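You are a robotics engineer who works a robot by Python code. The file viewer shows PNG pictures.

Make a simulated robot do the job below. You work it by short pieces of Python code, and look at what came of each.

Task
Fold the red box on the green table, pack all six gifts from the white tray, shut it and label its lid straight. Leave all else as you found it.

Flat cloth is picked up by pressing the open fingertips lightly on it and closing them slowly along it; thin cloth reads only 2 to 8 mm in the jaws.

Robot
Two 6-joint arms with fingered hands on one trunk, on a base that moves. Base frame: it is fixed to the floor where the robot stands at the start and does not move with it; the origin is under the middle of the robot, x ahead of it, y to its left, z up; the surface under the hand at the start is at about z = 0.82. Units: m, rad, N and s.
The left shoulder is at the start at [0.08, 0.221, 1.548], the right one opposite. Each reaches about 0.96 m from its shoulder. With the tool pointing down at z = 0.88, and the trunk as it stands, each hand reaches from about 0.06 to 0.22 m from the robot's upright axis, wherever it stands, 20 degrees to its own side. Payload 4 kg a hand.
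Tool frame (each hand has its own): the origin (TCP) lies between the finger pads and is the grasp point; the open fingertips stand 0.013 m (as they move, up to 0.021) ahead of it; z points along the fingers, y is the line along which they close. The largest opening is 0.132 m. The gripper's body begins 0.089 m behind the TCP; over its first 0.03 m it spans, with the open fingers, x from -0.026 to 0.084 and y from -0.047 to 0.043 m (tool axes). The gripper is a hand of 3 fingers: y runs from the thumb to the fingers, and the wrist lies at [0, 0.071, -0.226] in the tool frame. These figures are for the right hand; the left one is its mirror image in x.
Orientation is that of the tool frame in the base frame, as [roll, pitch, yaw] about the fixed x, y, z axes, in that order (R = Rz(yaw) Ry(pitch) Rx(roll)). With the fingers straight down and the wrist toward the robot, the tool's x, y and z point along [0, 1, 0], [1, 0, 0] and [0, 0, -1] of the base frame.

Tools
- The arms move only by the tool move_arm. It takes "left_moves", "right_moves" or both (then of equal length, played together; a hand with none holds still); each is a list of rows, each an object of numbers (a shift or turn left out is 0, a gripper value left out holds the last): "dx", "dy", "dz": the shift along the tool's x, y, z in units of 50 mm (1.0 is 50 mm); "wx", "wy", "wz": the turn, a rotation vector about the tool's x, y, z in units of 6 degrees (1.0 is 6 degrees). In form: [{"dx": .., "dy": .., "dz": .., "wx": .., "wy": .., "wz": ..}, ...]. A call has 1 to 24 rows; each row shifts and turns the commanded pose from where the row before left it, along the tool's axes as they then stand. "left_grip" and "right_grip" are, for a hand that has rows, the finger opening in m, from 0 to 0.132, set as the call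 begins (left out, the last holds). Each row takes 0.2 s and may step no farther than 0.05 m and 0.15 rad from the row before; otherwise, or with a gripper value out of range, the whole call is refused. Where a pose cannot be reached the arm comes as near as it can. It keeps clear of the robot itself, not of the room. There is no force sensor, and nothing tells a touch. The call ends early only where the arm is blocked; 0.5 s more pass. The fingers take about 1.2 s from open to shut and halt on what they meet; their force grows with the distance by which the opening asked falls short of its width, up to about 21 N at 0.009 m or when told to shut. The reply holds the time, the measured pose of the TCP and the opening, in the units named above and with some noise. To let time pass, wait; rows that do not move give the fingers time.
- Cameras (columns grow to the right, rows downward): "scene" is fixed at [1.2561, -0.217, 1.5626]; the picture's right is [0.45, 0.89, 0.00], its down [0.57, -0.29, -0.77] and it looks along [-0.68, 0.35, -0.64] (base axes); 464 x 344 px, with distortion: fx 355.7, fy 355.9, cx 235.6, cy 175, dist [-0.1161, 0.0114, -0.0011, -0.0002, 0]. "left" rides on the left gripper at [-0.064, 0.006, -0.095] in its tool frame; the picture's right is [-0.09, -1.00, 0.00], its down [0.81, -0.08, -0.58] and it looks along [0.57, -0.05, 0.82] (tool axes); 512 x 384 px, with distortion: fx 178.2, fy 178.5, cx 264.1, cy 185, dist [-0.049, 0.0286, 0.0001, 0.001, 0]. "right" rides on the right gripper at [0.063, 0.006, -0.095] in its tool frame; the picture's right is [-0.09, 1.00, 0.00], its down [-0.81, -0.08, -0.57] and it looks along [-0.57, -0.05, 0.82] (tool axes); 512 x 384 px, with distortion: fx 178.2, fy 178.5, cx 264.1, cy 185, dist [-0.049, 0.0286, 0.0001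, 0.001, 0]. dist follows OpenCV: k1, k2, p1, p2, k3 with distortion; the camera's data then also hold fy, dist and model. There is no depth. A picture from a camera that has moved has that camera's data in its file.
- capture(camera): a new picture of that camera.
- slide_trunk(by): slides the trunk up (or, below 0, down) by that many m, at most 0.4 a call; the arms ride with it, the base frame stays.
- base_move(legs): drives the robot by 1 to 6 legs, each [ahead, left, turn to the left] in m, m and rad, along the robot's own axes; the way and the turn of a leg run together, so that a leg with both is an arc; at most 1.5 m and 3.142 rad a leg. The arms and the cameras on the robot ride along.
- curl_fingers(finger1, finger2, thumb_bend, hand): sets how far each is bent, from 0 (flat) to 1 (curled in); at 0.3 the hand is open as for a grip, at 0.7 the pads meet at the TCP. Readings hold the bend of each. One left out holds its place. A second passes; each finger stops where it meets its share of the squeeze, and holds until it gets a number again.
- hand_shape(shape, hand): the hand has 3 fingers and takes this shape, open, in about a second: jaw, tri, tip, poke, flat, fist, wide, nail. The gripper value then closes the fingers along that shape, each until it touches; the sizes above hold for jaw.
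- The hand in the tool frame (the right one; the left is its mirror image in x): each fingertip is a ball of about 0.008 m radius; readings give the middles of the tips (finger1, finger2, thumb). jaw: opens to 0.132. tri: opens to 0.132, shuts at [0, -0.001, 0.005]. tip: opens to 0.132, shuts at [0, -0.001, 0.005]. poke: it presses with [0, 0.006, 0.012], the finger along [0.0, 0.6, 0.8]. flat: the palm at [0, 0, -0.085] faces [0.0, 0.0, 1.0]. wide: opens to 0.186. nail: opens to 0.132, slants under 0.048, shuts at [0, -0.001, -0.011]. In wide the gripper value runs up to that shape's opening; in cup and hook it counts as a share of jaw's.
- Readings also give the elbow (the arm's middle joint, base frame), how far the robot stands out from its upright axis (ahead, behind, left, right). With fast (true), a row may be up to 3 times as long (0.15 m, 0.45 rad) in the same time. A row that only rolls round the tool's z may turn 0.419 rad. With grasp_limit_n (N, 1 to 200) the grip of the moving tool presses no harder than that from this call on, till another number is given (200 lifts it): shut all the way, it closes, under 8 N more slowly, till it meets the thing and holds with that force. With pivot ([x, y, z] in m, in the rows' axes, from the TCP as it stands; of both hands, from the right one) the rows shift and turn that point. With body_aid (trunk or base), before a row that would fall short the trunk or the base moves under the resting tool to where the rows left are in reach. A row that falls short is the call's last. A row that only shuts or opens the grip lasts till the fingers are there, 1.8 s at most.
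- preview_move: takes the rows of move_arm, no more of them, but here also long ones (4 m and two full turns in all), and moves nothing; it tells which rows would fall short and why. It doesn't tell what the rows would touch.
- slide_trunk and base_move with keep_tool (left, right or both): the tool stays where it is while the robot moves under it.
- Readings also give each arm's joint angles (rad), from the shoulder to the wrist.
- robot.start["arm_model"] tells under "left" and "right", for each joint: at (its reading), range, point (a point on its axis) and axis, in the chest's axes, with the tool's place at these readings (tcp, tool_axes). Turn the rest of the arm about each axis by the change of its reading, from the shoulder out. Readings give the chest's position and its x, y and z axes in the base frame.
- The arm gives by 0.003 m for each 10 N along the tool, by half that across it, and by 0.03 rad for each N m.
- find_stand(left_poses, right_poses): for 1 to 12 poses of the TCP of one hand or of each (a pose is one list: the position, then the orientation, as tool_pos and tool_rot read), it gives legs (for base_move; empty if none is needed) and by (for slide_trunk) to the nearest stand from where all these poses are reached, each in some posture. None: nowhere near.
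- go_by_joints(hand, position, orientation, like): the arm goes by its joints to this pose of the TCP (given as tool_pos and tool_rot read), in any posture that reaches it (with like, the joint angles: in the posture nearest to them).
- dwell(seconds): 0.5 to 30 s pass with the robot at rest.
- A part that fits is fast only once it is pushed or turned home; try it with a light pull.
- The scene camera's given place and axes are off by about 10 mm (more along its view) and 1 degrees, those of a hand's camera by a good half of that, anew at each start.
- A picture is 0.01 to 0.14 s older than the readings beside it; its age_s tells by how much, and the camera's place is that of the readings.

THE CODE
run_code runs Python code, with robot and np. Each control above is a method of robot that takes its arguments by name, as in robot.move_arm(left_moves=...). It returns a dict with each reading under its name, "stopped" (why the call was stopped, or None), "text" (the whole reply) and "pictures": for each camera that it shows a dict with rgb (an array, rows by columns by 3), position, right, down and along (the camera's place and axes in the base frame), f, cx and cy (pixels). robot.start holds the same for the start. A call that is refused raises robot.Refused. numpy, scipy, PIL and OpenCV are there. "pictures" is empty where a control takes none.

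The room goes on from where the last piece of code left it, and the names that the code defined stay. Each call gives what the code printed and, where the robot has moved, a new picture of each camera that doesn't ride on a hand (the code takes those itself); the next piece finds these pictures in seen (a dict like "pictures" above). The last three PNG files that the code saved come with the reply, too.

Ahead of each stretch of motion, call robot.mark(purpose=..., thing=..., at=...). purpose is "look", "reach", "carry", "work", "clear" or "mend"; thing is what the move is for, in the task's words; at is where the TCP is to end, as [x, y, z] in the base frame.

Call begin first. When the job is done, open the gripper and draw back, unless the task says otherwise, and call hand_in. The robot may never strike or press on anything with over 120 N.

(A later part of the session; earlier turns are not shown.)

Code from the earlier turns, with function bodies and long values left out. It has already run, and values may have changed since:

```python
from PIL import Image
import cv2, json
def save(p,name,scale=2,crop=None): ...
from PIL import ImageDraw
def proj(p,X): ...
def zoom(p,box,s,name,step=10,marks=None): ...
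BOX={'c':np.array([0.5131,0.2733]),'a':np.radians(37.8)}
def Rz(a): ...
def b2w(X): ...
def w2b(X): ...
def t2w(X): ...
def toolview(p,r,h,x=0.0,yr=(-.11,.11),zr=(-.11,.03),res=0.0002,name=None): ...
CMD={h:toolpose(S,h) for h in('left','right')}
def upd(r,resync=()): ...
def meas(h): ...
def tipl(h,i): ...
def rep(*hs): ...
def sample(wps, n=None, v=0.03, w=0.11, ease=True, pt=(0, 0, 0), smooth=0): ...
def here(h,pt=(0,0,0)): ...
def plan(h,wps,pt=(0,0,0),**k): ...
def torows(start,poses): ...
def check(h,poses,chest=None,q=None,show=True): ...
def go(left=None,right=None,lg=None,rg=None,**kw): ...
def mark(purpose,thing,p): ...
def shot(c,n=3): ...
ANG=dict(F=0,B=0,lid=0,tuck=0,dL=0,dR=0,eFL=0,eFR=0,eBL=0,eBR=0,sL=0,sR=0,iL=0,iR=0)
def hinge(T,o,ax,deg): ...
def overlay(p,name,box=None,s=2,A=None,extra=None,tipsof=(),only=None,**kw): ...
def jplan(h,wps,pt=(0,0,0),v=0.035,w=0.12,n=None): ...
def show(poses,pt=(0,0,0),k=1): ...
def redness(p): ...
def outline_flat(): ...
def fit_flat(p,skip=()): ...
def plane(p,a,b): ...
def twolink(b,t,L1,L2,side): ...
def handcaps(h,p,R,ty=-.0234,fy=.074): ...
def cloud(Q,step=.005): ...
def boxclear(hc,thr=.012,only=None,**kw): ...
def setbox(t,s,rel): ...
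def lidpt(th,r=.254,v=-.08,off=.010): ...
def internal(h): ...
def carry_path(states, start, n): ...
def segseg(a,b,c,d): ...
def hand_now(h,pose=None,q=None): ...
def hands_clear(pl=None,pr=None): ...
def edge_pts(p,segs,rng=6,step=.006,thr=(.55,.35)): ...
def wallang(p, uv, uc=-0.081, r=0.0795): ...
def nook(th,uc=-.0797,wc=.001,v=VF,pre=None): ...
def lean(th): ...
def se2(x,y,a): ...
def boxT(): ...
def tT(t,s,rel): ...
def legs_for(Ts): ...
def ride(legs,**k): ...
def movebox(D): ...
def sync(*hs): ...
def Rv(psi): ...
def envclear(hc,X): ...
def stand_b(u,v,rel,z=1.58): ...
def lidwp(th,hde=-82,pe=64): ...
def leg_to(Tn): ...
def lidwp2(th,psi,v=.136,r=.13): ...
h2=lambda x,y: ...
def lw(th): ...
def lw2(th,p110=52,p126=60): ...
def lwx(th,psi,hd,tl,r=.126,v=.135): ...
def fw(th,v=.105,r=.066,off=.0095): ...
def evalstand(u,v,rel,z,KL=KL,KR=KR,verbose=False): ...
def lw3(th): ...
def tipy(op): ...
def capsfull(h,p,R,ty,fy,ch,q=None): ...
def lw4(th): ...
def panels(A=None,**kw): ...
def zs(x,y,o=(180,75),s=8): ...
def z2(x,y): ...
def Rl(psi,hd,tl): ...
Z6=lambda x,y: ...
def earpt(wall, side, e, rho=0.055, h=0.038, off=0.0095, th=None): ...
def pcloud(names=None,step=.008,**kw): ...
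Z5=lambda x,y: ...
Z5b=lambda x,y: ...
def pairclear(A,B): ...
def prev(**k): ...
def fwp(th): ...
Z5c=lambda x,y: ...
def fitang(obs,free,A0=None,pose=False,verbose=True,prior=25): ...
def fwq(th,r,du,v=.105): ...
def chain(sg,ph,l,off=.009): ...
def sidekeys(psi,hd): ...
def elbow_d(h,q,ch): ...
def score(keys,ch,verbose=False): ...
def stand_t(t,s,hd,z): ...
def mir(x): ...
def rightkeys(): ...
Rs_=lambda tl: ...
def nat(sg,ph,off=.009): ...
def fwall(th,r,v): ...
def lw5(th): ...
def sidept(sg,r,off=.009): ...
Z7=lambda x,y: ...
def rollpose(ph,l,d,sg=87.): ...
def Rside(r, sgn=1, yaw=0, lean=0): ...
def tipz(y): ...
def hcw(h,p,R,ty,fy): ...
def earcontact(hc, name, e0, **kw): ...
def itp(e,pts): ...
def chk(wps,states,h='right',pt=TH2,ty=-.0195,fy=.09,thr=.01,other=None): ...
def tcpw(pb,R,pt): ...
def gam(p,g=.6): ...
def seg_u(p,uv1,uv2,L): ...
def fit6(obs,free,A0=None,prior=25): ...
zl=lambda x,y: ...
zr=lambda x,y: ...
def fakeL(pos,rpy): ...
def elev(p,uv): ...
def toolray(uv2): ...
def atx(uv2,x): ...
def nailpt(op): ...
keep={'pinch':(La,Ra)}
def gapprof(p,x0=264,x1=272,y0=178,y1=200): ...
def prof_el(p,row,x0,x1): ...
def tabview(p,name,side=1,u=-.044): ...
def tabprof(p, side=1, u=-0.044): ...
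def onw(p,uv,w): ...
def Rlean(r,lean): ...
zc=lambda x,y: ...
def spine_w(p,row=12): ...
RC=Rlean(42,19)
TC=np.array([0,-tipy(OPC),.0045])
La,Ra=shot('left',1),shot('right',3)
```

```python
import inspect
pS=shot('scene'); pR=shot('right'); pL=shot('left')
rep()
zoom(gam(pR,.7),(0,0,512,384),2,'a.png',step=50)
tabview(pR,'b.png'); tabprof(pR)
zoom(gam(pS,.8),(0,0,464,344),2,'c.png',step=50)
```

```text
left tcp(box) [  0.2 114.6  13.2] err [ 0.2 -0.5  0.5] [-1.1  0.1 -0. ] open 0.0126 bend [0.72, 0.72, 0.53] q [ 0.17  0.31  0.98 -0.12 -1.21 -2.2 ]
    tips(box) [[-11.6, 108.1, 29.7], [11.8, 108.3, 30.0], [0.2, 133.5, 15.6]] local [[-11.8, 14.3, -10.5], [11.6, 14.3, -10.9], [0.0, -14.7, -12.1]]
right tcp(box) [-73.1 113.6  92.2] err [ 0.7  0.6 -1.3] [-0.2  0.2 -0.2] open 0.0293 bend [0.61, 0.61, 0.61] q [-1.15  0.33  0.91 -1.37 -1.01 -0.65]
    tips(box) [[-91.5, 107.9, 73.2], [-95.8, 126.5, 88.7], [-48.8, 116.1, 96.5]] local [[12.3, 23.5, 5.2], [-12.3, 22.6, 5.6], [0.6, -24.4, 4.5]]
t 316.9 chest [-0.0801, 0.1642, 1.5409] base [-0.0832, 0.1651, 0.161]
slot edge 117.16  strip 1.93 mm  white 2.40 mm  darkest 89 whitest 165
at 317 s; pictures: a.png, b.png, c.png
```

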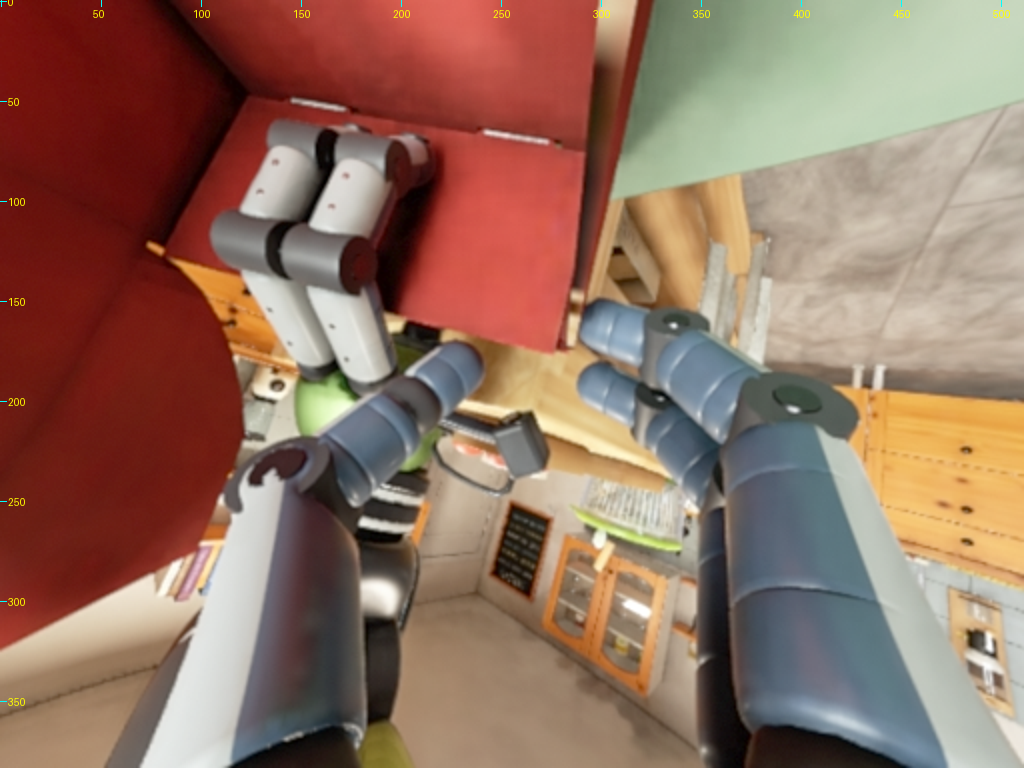

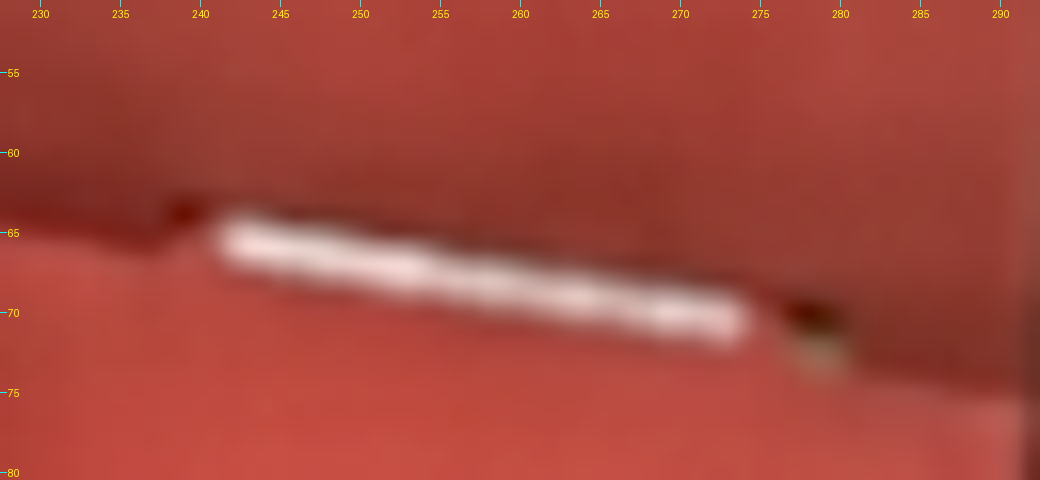

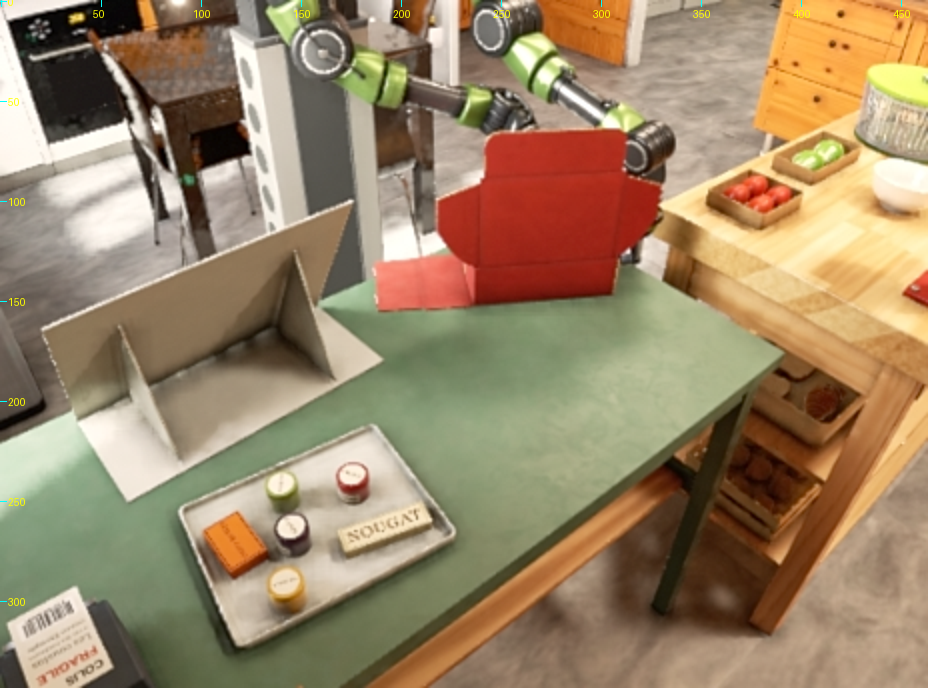

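```python
print(w2b(here('right',TC)[0]))
wps=[((-.0505,.1172,.094),RC),((-.0505,.1175,.087),RC)]
P=plan('right',wps,pt=TC,n=4)
check('right',P)
mark('work','red box: press the top of the left wall down',P[-1][0])
go(right=P,grasp_limit_n=200)
rep()
pR=shot('right'); keep['p1']=pR
zoom(gam(pR,.7),(100,20,340,200),4,'a.png',step=20)
tabview(pR,'b.png'); tabprof(pR)
```

```text
[-0.0505  0.116   0.098 ]
right 4 rows: ik err 0.0000 margin 0.71 max step 0.04 stand clear 0.272 (row 0) min|q6| 1.00 end q [-1.15  0.37  0.8  -1.42 -1.   -0.57]
left tcp(box) [  0.1 114.5  13.3] err [ 0.1 -0.7  0.6] [-1.1  0.1 -0. ] open 0.0128 bend [0.72, 0.72, 0.53] q [ 0.17  0.31  0.98 -0.12 -1.2  -2.2 ]
    tips(box) [[-11.7, 108.0, 29.8], [11.7, 108.2, 30.1], [0.1, 133.4, 15.7]] local [[-11.8, 14.3, -10.5], [11.6, 14.3, -10.9], [0.0, -14.7, -12.1]]
right tcp(box) [-73.6 116.6  88.1] err [0.2 2.1 5.6] [ 0.3 -0.2 -0.1] open 0.0306 bend [0.61, 0.61, 0.6] q [-1.16  0.35  0.85 -1.4  -1.01 -0.6 ]
    tips(box) [[-91.3, 111.5, 68.8], [-96.3, 129.5, 84.6], [-48.8, 119.5, 93.1]] local [[12.2, 23.0, 5.7], [-12.3, 22.6, 5.6], [0.1, -25.1, 4.6]]
t 318.1 chest [-0.0818, 0.1633, 1.5393] base [-0.0832, 0.1651, 0.161]
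slot edge 118.47  strip 2.01 mm  white 2.42 mm  darkest 85 whitest 188
at 318 s; pictures: scene, a.png, b.png
```

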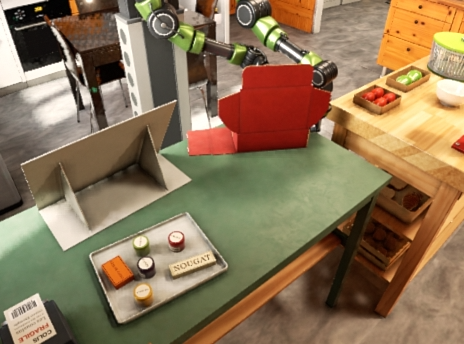

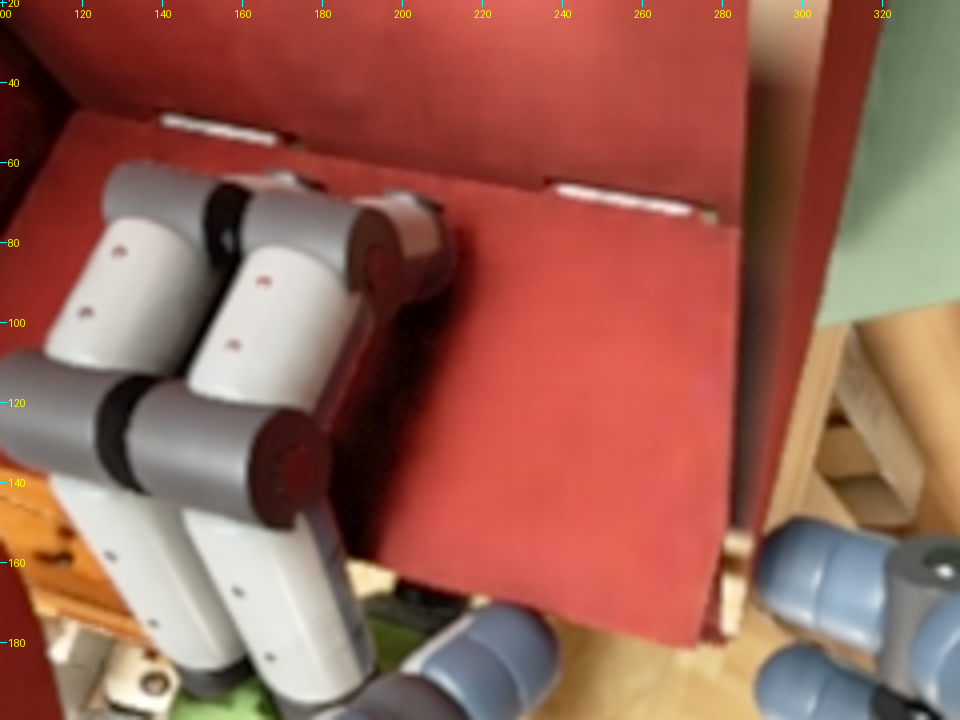

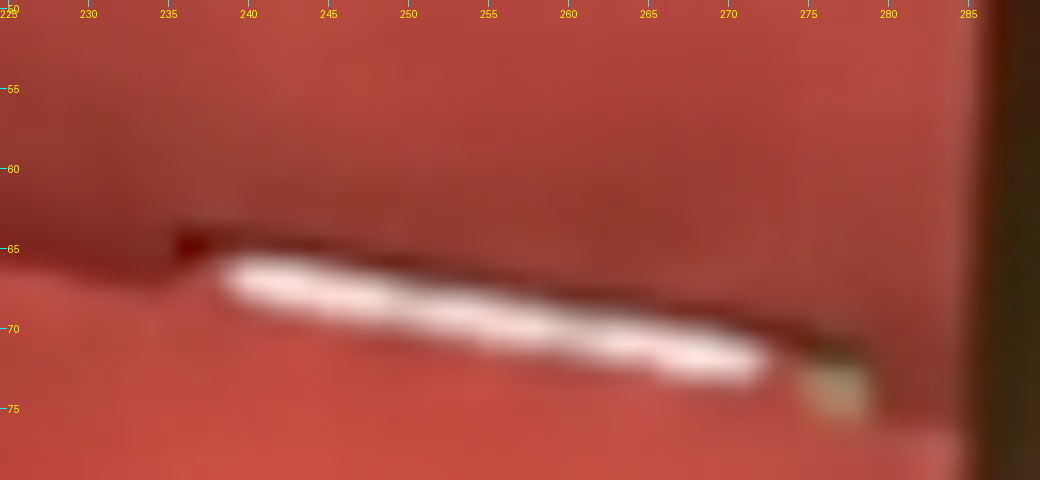

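```python
pR=shot('right',12); pL=shot('left',8); keep['p1R']=pR; keep['p1L']=pL
print(list(keep.keys()))
c=w2b(pR['position']); print('cam',c*1000)
for u in(-.044,.044):
    d=np.array([u,.118,.003])-c; print(u,'dist',np.linalg.norm(d),'elev',np.degrees(np.arctan2(-d[2],d[1])))
    print(proj(pR,b2w([[u,.118,.003],[u,.119,.003],[u,.118,.004]])))
zoom(gam(pR,.7),(245,140,310,195),16,'a.png',step=5)
zoom(gam(pL,.7),(0,0,512,384),2,'b.png',step=50)
tabview(pR,'c.png',u=.044)
```

```text
['pinch', 'press', 'look', 'p2', 'p3', 'p4', 'p5', 'p6', 'p7', 'p8', 'p9', 'p10', 'p11', 'p12', 'p13', 'p14', 'p15', 'p16', 'p17', 'p18', 'p1', 'p1R', 'p1L']
cam [-88.8029   9.498  111.5202]
-0.044 dist 0.1598643526196897 elev 45.004802379146824
[[257.6068  65.9461]
 [257.7459  67.0809]
 [257.2253  67.001 ]]
0.044 dist 0.20294315357206505 elev 45.004802379146824
[[155.9     48.4231]
 [156.7254  49.6244]
 [155.4201  49.3917]]
at 318 s; pictures: a.png, b.png, c.png
```

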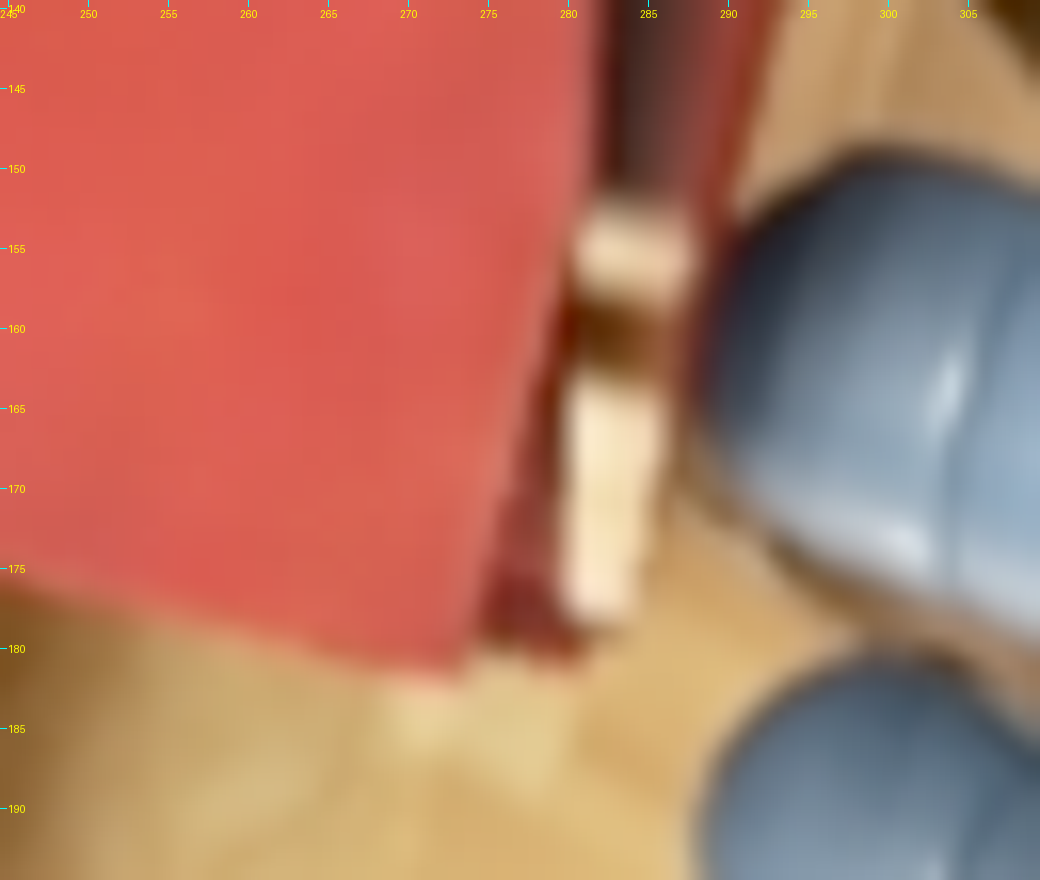

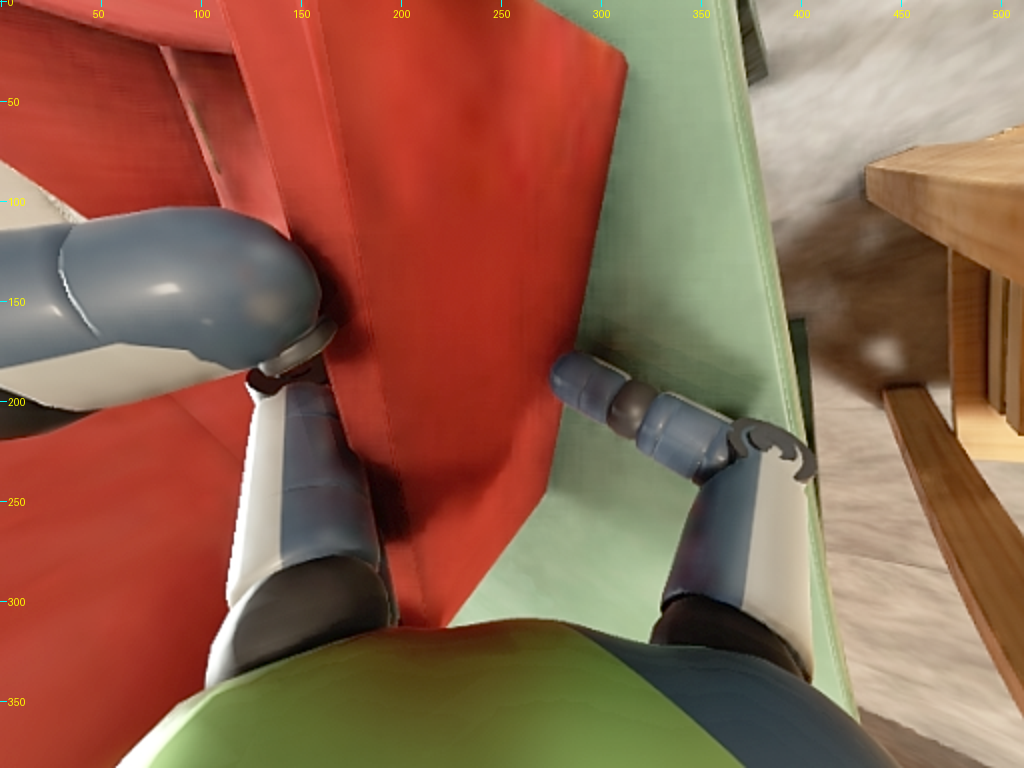

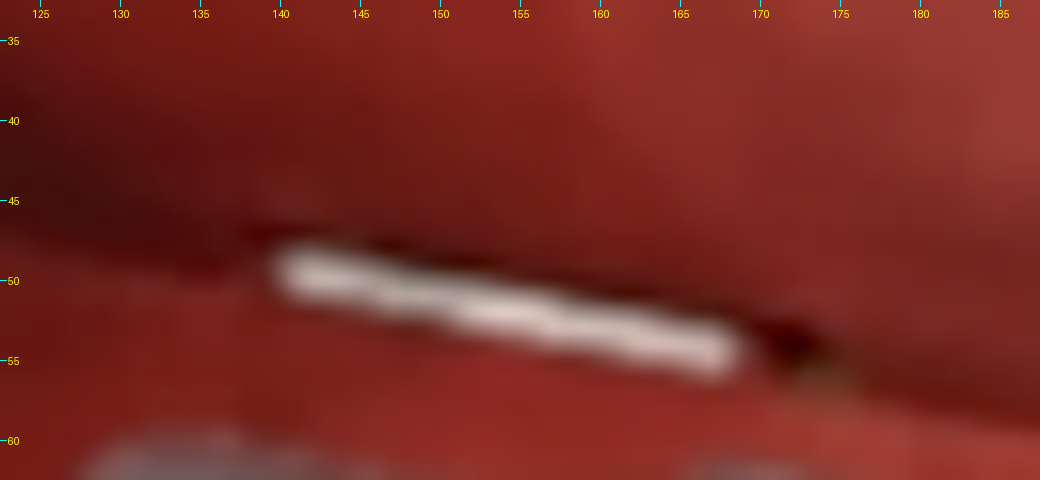

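```python
mark('work','red box: let the left tabs settle into their slots',CMD['left'][0])
go(left=[CMD['left']]*3,lg=.018)
rep()
pR=shot('right',6); keep['q2']=pR
zoom(gam(pR,.7),(100,20,340,200),4,'a.png',step=20)
tabview(pR,'b.png'); tabprof(pR)
```

```text
left tcp(box) [ -0.1 114.   12.8] err [-0.1 -1.1  0.1] [-1.2  0.1 -0. ] open 0.0178 bend [0.7, 0.7, 0.5] q [ 0.17  0.31  0.98 -0.11 -1.2  -2.2 ]
    tips(box) [[-12.1, 105.5, 31.4], [12.1, 105.0, 31.1], [-0.5, 134.4, 14.1]] local [[-12.0, 17.1, -11.2], [12.2, 17.4, -10.7], [-0.4, -16.6, -12.0]]
right tcp(box) [-72.8 116.   87. ] err [1.  1.5 4.5] [ 0.3 -0.3 -0.1] open 0.0313 bend [0.61, 0.61, 0.6] q [-1.16  0.35  0.85 -1.41 -1.01 -0.59]
    tips(box) [[-89.8, 110.6, 69.0], [-95.4, 129.0, 83.4], [-47.9, 119.0, 92.0]] local [[11.7, 22.0, 4.7], [-12.3, 22.6, 5.6], [0.1, -25.1, 4.6]]
t 319.8 chest [-0.0814, 0.1633, 1.5392] base [-0.0832, 0.1651, 0.161]
slot edge 111.74  strip 2.35 mm  white 2.34 mm  darkest 94 whitest 205
at 320 s; pictures: scene, a.png, b.png
```

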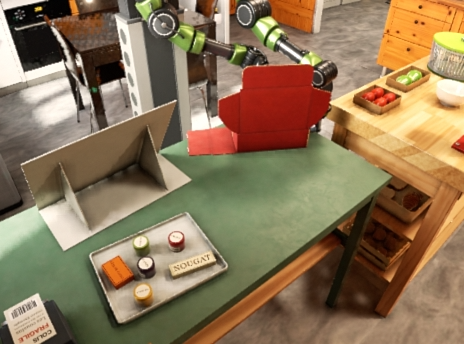

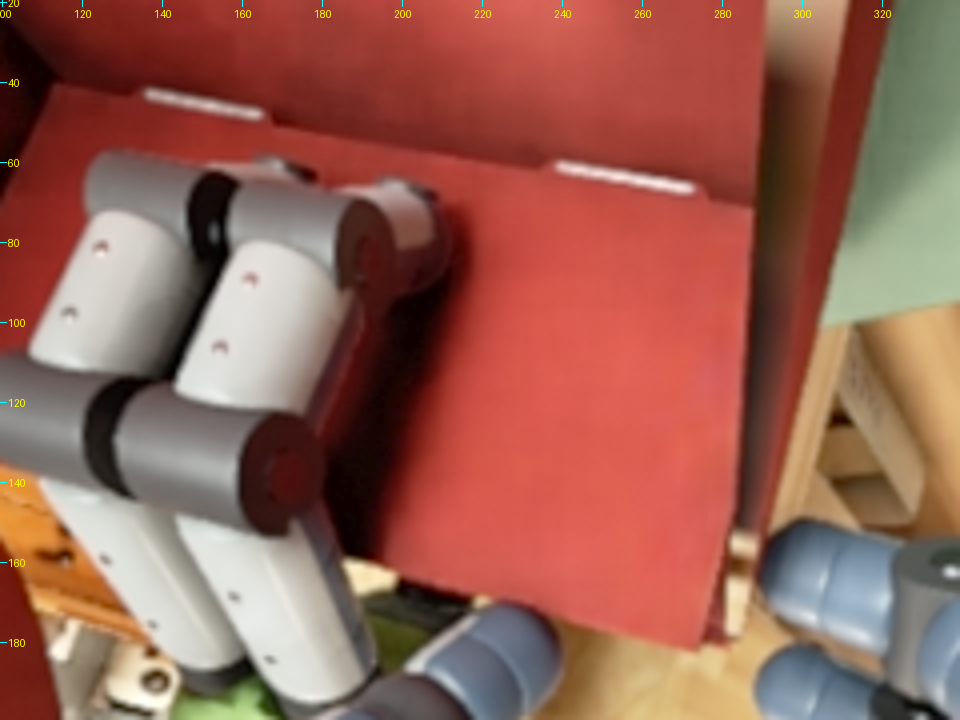

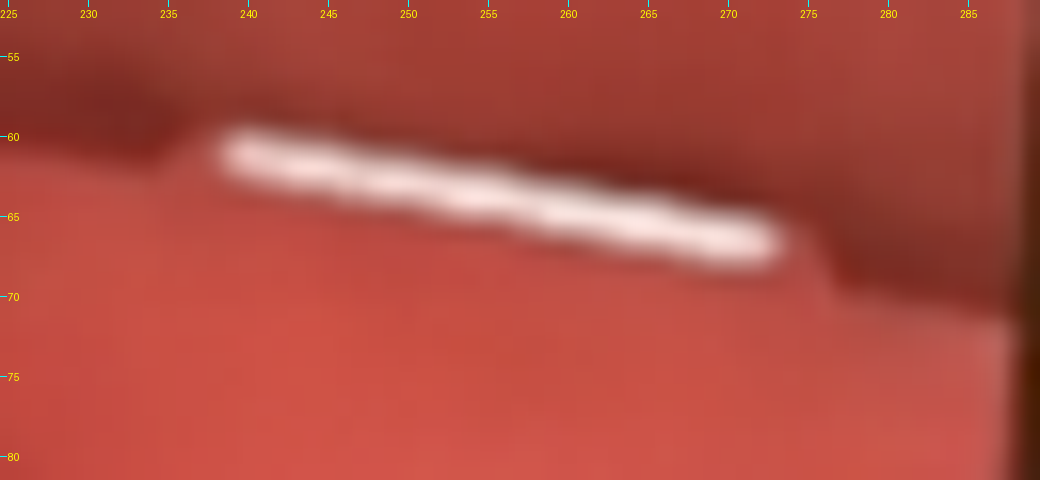

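```python
print(ANG)
pL=shot('left',6); keep['q2L']=pL
print(w2b(pL['position'])*1000)
zoom(gam(pL,.8),(90,0,230,110),8,'a.png',step=10)
for k in keep: 
    x=keep[k]
    print(k, type(x), (np.round(w2b(x['position'])*1000) if isinstance(x,dict) and 'position' in x else [np.round(w2b(y['position'])*1000) for y in x if isinstance(y,dict) and 'position' in y]))
```

```text
{'F': 89, 'B': 88.5, 'lid': 0.7853187027267386, 'tuck': 0.0, 'dL': 9.223253947012527, 'dR': 0.18664711579665724, 'eFL': 90, 'eFR': 85, 'eBL': 90, 'eBR': 87, 'sL': 90, 'sR': 0.0, 'iL': 180, 'iR': 0.0}
[-68.231  165.7161 106.6129]
pinch <class 'tuple'> [array([-64., 184., 112.]), array([   3., -216.,   44.])]
press <class 'tuple'> [array([-68., 190.,  99.]), array([   2., -218.,   42.])]
look <class 'tuple'> [array([-67., 190.,  99.]), array([-53.,  -8., 137.])]
p2 <class 'tuple'> [array([-67., 190.,  99.]), array([-58.,  25., 122.])]
p3 <class 'tuple'> [array([-67., 190., 100.]), array([-58.,  24., 121.])]
p4 <class 'tuple'> [array([-68., 187., 102.]), array([-55.,  23., 122.])]
p5 <class 'tuple'> [array([-68., 188., 102.]), array([-55.,  23., 122.])]
p6 <class 'tuple'> [array([-68., 188., 101.]), array([-56.,  23., 122.])]
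p7 <class 'tuple'> [array([-68., 188., 101.]), array([-57.,  17., 125.])]
p8 <class 'tuple'> [array([-69., 187., 102.]), array([-57.,  17., 125.])]
p9 <class 'tuple'> [array([-69., 187., 101.]), array([-56.,  18., 125.])]
p10 <class 'tuple'> [array([-69., 187., 101.]), array([-53.,  18., 130.])]
p11 <class 'tuple'> [array([-69., 168., 112.]), array([-55.,  15., 133.])]
p12 <class 'tuple'> [array([-69., 168., 112.]), array([-57.,  13., 124.])]
p13 <class 'tuple'> [array([-68., 166., 110.]), array([-56.,  15., 123.])]
p14 <class 'tuple'> [array([-68., 168., 108.]), array([-88.,   6., 118.])]
p15 <class 'tuple'> [array([-68., 168., 108.]), array([-88.,   6., 118.])]
p16 <class 'tuple'> [array([-68., 168., 107.]), array([-88.,   6., 118.])]
p17 <class 'tuple'> [array([-68., 168., 107.]), array([-88.,   6., 118.])]
p18 <class 'tuple'> [array([-68., 168., 107.]), array([-88.,   6., 118.])]
p1 <class 'dict'> [-89.   9. 112.]
p1R <class 'dict'> [-89.   9. 112.]
p1L <class 'dict'> [-68. 168. 108.]
q2 <class 'dict'> [-89.   8. 112.]
q2L <class 'dict'> [-68. 166. 107.]
at 320 s; pictures: a.png
```

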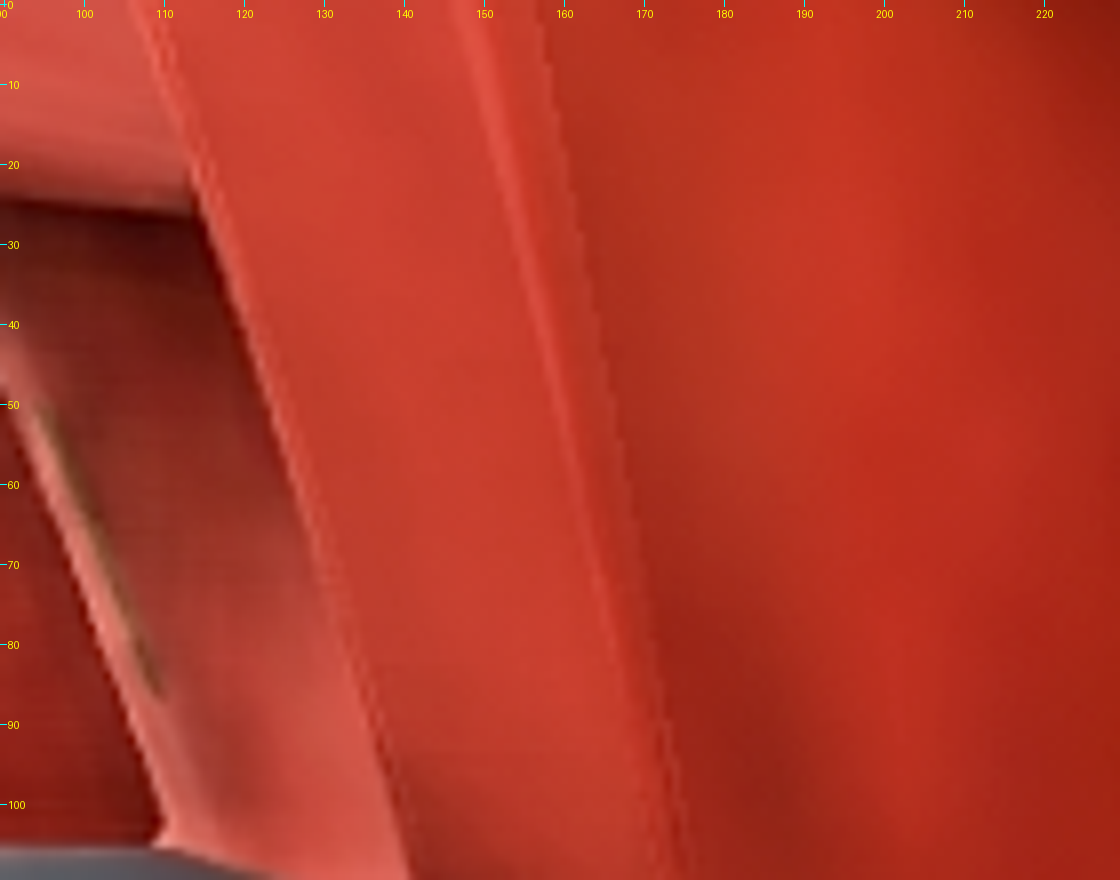

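```python
def spinestrip(p,side=1,us=np.linspace(-.075,-.060,9),ws=np.arange(.070,.096,.0001),v=.1245):
    out=[]
    for u in us:
        uv=proj(p,b2w([[u,side*v,w] for w in ws])).astype(np.float32)
        out.append(cv2.remap(p['rgb'].astype(np.float32),uv[None,:,0],uv[None,:,1],cv2.INTER_CUBIC)[0])
    return np.array(out)
names=['press','look','p2','p3','p4','p5','p6','p7','p8','p9','p10','p11','p12','p13','p14','p15','p16','p17','p18','p1L','q2L']
rows=[]
for k in names:
    x=keep[k]; p=x[0] if isinstance(x,tuple) else x
    o=spinestrip(p); rows.append(np.clip((o-o.mean((0,1)))*3+128,0,255)); rows.append(np.zeros((1,)+o.shape[1:]))
im=Image.fromarray(np.vstack(rows).astype(np.uint8)).resize((260*4,len(names)*40),Image.BICUBIC); d=ImageDraw.Draw(im)
for i,k in enumerate(names): d.text((2,i*40+10),k,fill=(255,255,0))
for w in range(70,96,2): d.text(((w-70)*40,0),str(w),fill=(255,255,0))
im.save('a.png')
```

```text
at 320 s; pictures: a.png
```

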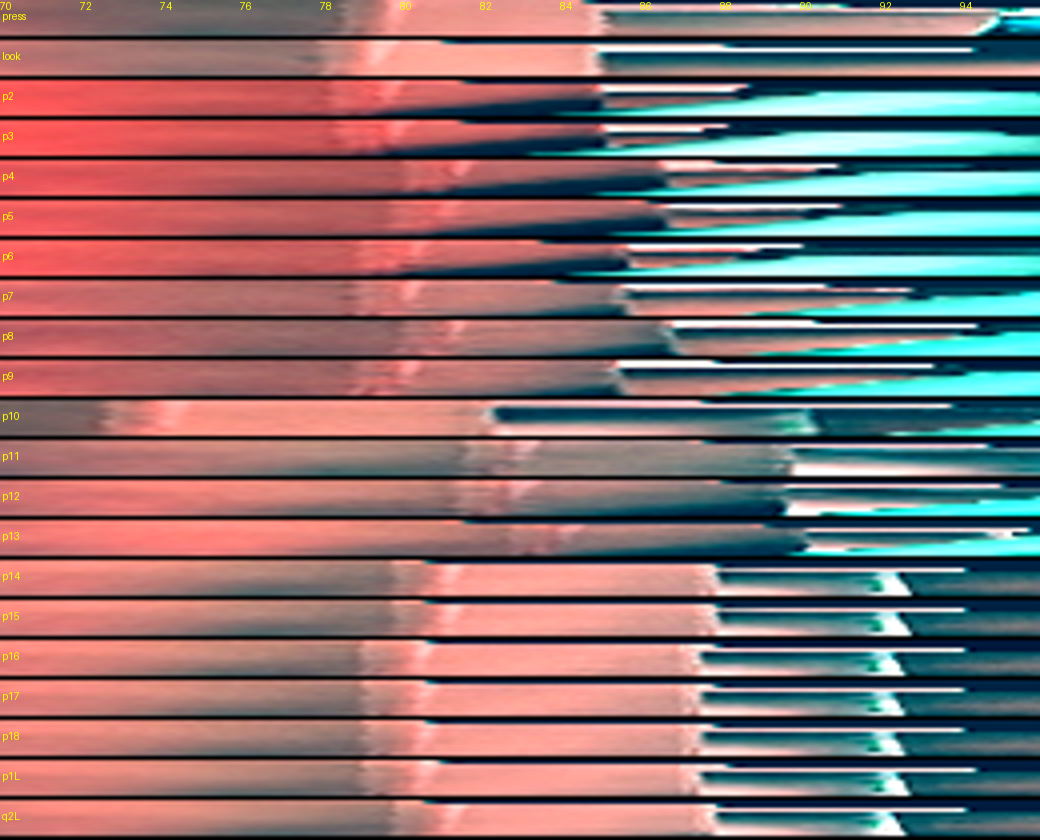

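```python
def look2(k,n=6):
    pL=shot('left',3); pR=shot('right',n); keep[k]=(pL,pR); return pL,pR
def tabs2(ps,name,side=1):
    ims=[]
    for p in ps:
        row=[]
        for u in(.044,-.044):
            uv=proj(p,b2w([u,side*.118,.003])); row.append(zoom(gam(p,.7),(int(uv[0])-30,int(uv[1])-12,int(uv[0])+30,int(uv[1])+12),9,'tmp_.jpg',step=10))
        ims.append(np.hstack([np.array(x) for x in row]))
    Image.fromarray(np.vstack(ims)).save(name)
mark('work','red box: press the left inner wall out against the ears',CMD['left'][0])
go(left=[CMD['left']]*8,lg=0.,grasp_limit_n=7)
rep()
pL,pR=look2('q3')
tabs2([keep['q2'],keep['p1R'],pR],'a.png')
```

```text
left tcp(box) [  0.  115.   13.2] err [-0.  -0.2  0.5] [-1.  -0.1  0.1] open 0.0121 bend [0.72, 0.72, 0.53] q [ 0.17  0.31  0.98 -0.12 -1.2  -2.2 ]
    tips(box) [[-12.1, 110.3, 30.2], [12.4, 110.1, 30.9], [0.2, 133.5, 16.3]] local [[-12.1, 13.0, -11.9], [12.4, 13.6, -12.4], [0.2, -14.0, -12.5]]
right tcp(box) [-72.6 115.8  87.2] err [1.2 1.3 4.7] [ 0.3 -0.3 -0.2] open 0.0298 bend [0.61, 0.61, 0.61] q [-1.16  0.35  0.85 -1.41 -1.01 -0.59]
    tips(box) [[-89.6, 110.4, 69.2], [-95.2, 128.8, 83.6], [-49.0, 117.7, 92.6]] local [[11.7, 22.0, 4.7], [-12.3, 22.6, 5.6], [0.3, -24.0, 3.4]]
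t 321.9 chest [-0.0814, 0.1635, 1.5392] base [-0.0832, 0.1651, 0.161]
at 322 s; pictures: scene, a.png
```

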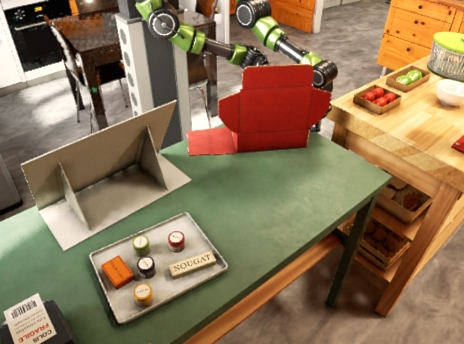

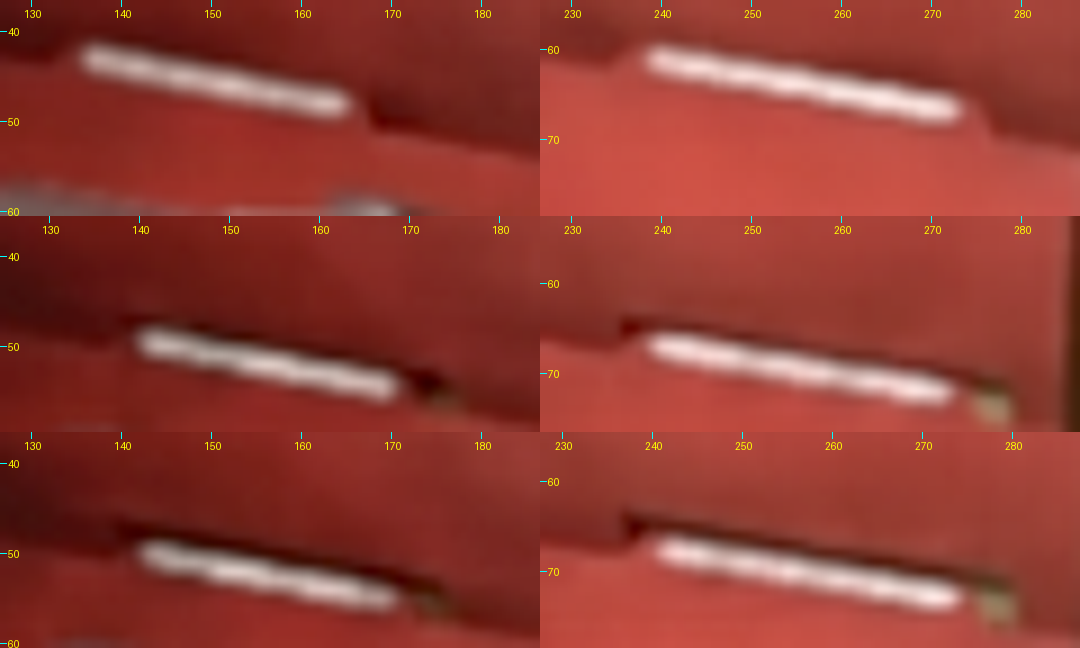

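```python
pL,pR=look2('q3',12)
zoom(gam(pR,.6),(55,95,115,145),18,'a.png',step=5)
pS=shot('scene',8)
zoom(gam(pS,.7),(285,100,335,155),18,'b.png',step=5)
zoom(gam(pL,.7),(170,230,290,330),9,'c.png',step=10)
```

```text
at 322 s; pictures: a.png, b.png, c.png
```

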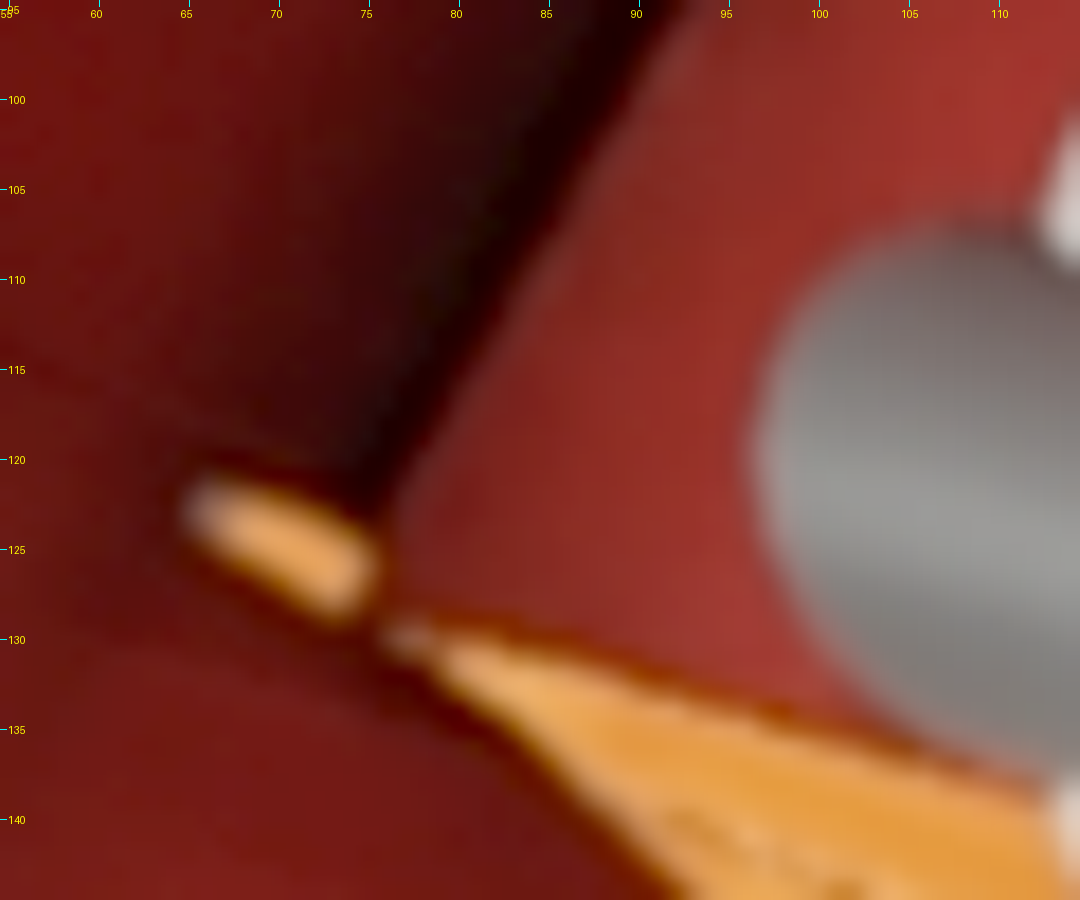

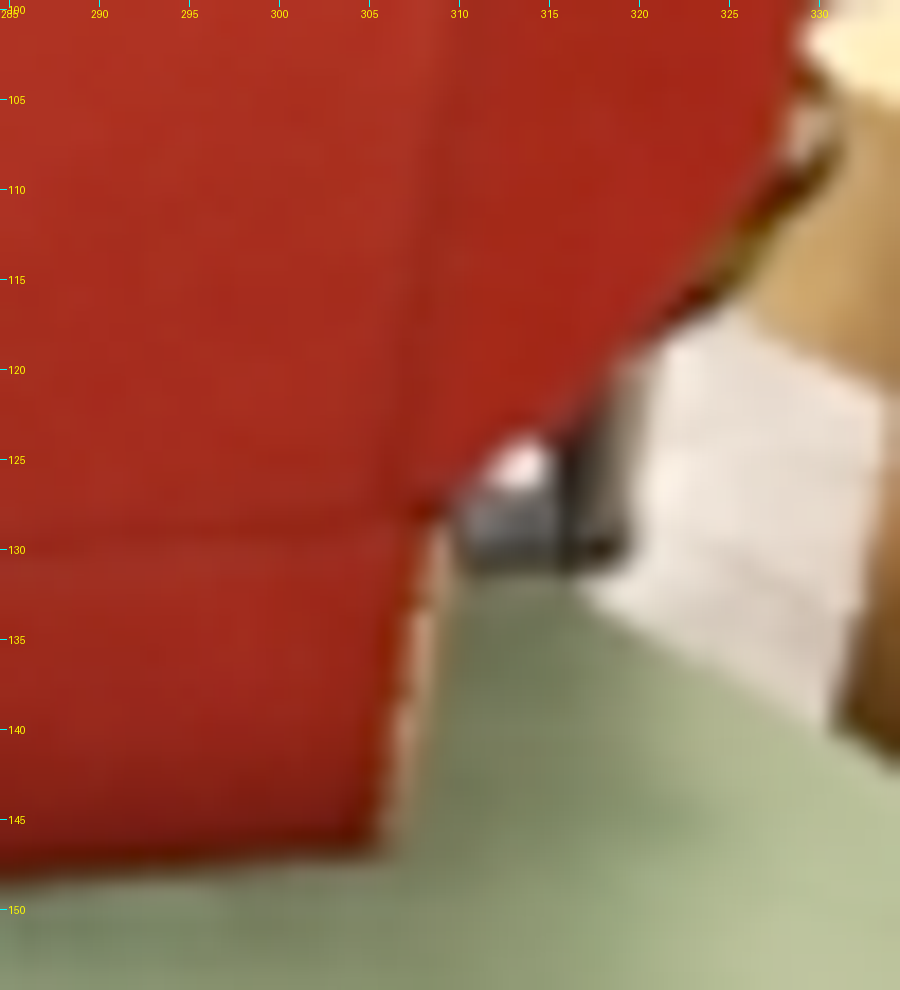

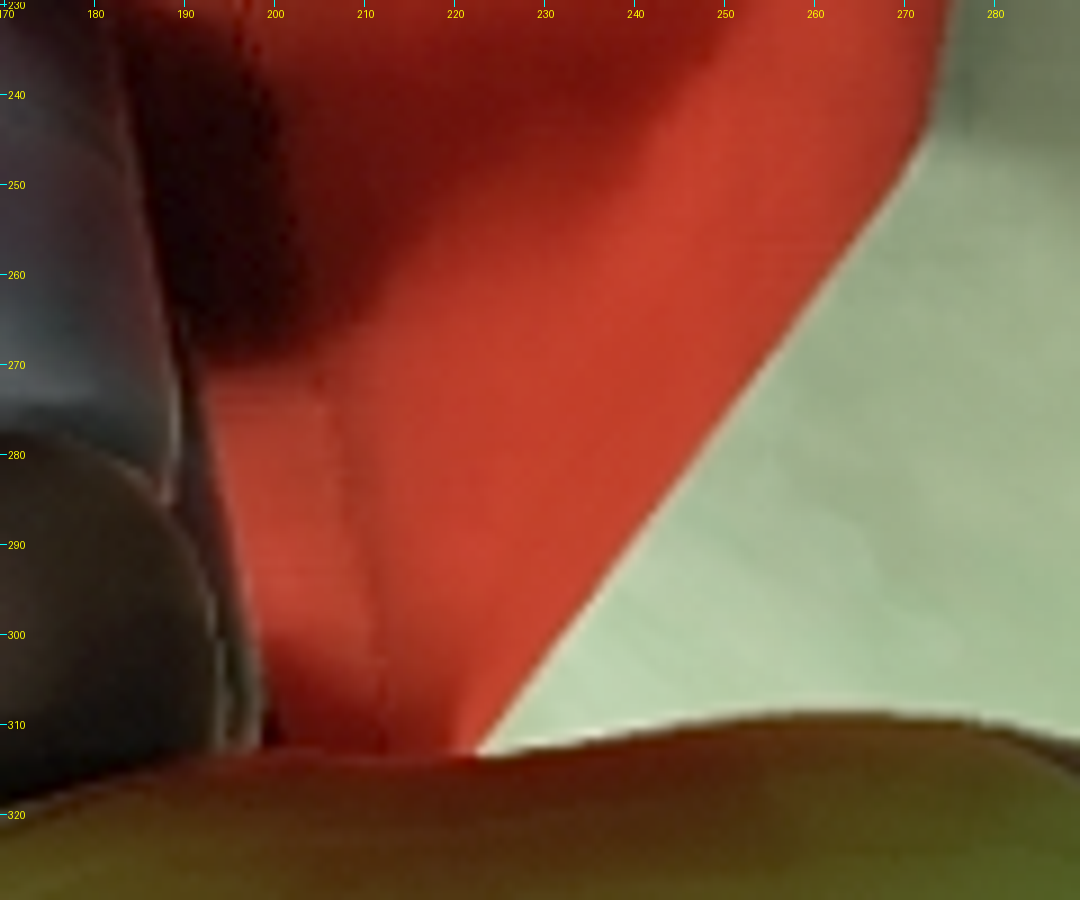

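```python
def shift(h,d,n,base=None):
    p,R=base or CMD[h]; dw=Rz(BOX['a'])@np.array(d,float)
    return [(p+dw*(i+1)/n,R) for i in range(n)]
L0=CMD['left']
go(left=[L0]*4,lg=.0132,grasp_limit_n=200)
rep('left'); a=look2('q4')[1]
go(left=shift('left',(0,.0015,0),14))
rep('left'); b=look2('q5')[1]
tabs2([keep['q3'][1],a,b],'a.png')
```

```text
left tcp(box) [ -0.1 114.5  13.3] err [-0.1 -0.6  0.6] [-1.1  0.  -0. ] open 0.0135 bend [0.72, 0.72, 0.53] q [ 0.17  0.31  0.98 -0.12 -1.2  -2.2 ]
    tips(box) [[-12.9, 108.1, 30.5], [12.3, 109.6, 31.0], [-0.1, 133.9, 15.5]] local [[-12.8, 14.6, -11.1], [12.4, 13.6, -12.4], [-0.1, -15.2, -12.2]]
t 323.4 chest [-0.0814, 0.1633, 1.5392] base [-0.0832, 0.1651, 0.161]
left tcp(box) [ -0.6 115.4  14.9] err [-0.6 -1.2  2.2] [-1.1  0.  -0. ] open 0.0134 bend [0.72, 0.72, 0.52] q [ 0.18  0.31  0.98 -0.11 -1.21 -2.2 ]
    tips(box) [[-12.9, 110.8, 31.2], [11.8, 110.5, 32.6], [-0.5, 135.0, 17.6]] local [[-12.3, 12.6, -11.3], [12.4, 13.6, -12.4], [0.1, -15.1, -12.7]]
t 326.8 chest [-0.0814, 0.1632, 1.5392] base [-0.0832, 0.1651, 0.161]
at 327 s; pictures: scene, a.png
```

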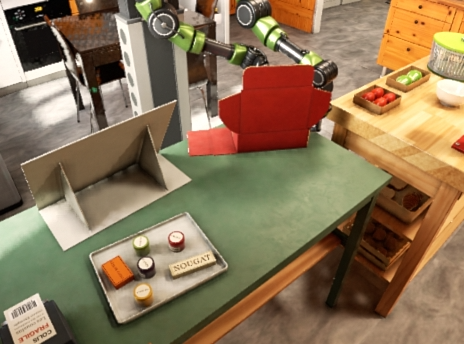

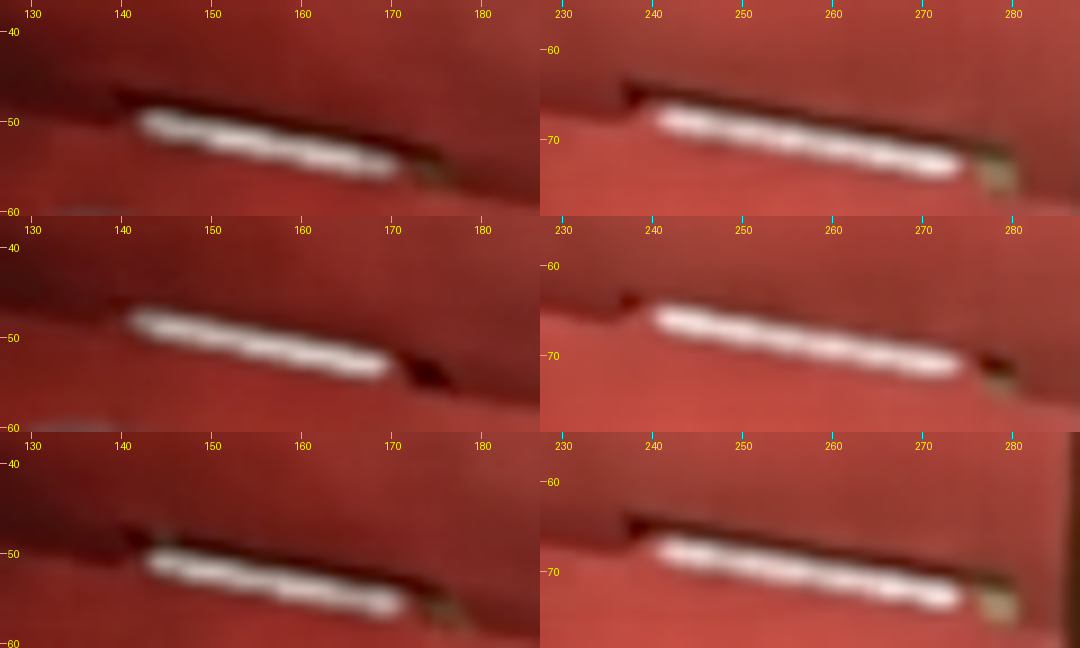

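```python
a=zoom(gam(keep['p10'][0],.7),(0,0,512,384),1,'tmp_.jpg',step=50); b=zoom(gam(keep['p10'][1],.7),(0,0,512,384),1,'tmp_.jpg',step=50)
c=zoom(gam(keep['look'][0],.7),(0,0,512,384),1,'tmp_.jpg',step=50); d=zoom(gam(keep['look'][1],.7),(0,0,512,384),1,'tmp_.jpg',step=50)
Image.fromarray(np.vstack([np.hstack([np.array(a),np.array(b)]),np.hstack([np.array(c),np.array(d)])])).save('a.png')
c=zoom(gam(keep['pinch'][0],.7),(0,0,512,384),1,'tmp_.jpg',step=50); d=zoom(gam(keep['pinch'][1],.7),(0,0,512,384),1,'tmp_.jpg',step=50)
a=zoom(gam(keep['p13'][0],.7),(0,0,512,384),1,'tmp_.jpg',step=50); b=zoom(gam(keep['p13'][1],.7),(0,0,512,384),1,'tmp_.jpg',step=50)
Image.fromarray(np.vstack([np.hstack([np.array(a),np.array(b)]),np.hstack([np.array(c),np.array(d)])])).save('b.png')
G=globals()
print([k for k,v in G.items() if isinstance(v,dict) and 'rgb' in v])
print([k for k,v in G.items() if isinstance(v,(list,tuple)) and len(v) and isinstance(v[0],dict) and 'rgb' in v[0]])
print([k for k,v in G.items() if isinstance(v,dict) and len(v) and isinstance(list(v.values())[0],dict) and 'rgb' in list(v.values())[0]])
```

```text
['p', 'x', 'L1', 'R1', 'SC1', 'L2', 'L', 'SC', 'R2', 'Sa', 'Ra', 'La', 'L54', 'S54', 'L30', 'S30', 'R30', 'S147', 'L147', 'R147', 'S0', 'Sb', 'Rg', 'Lp', 'pS', 'pR', 'pL']
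[]
['seen', 'P0', 'C0']
at 327 s; pictures: a.png, b.png
```

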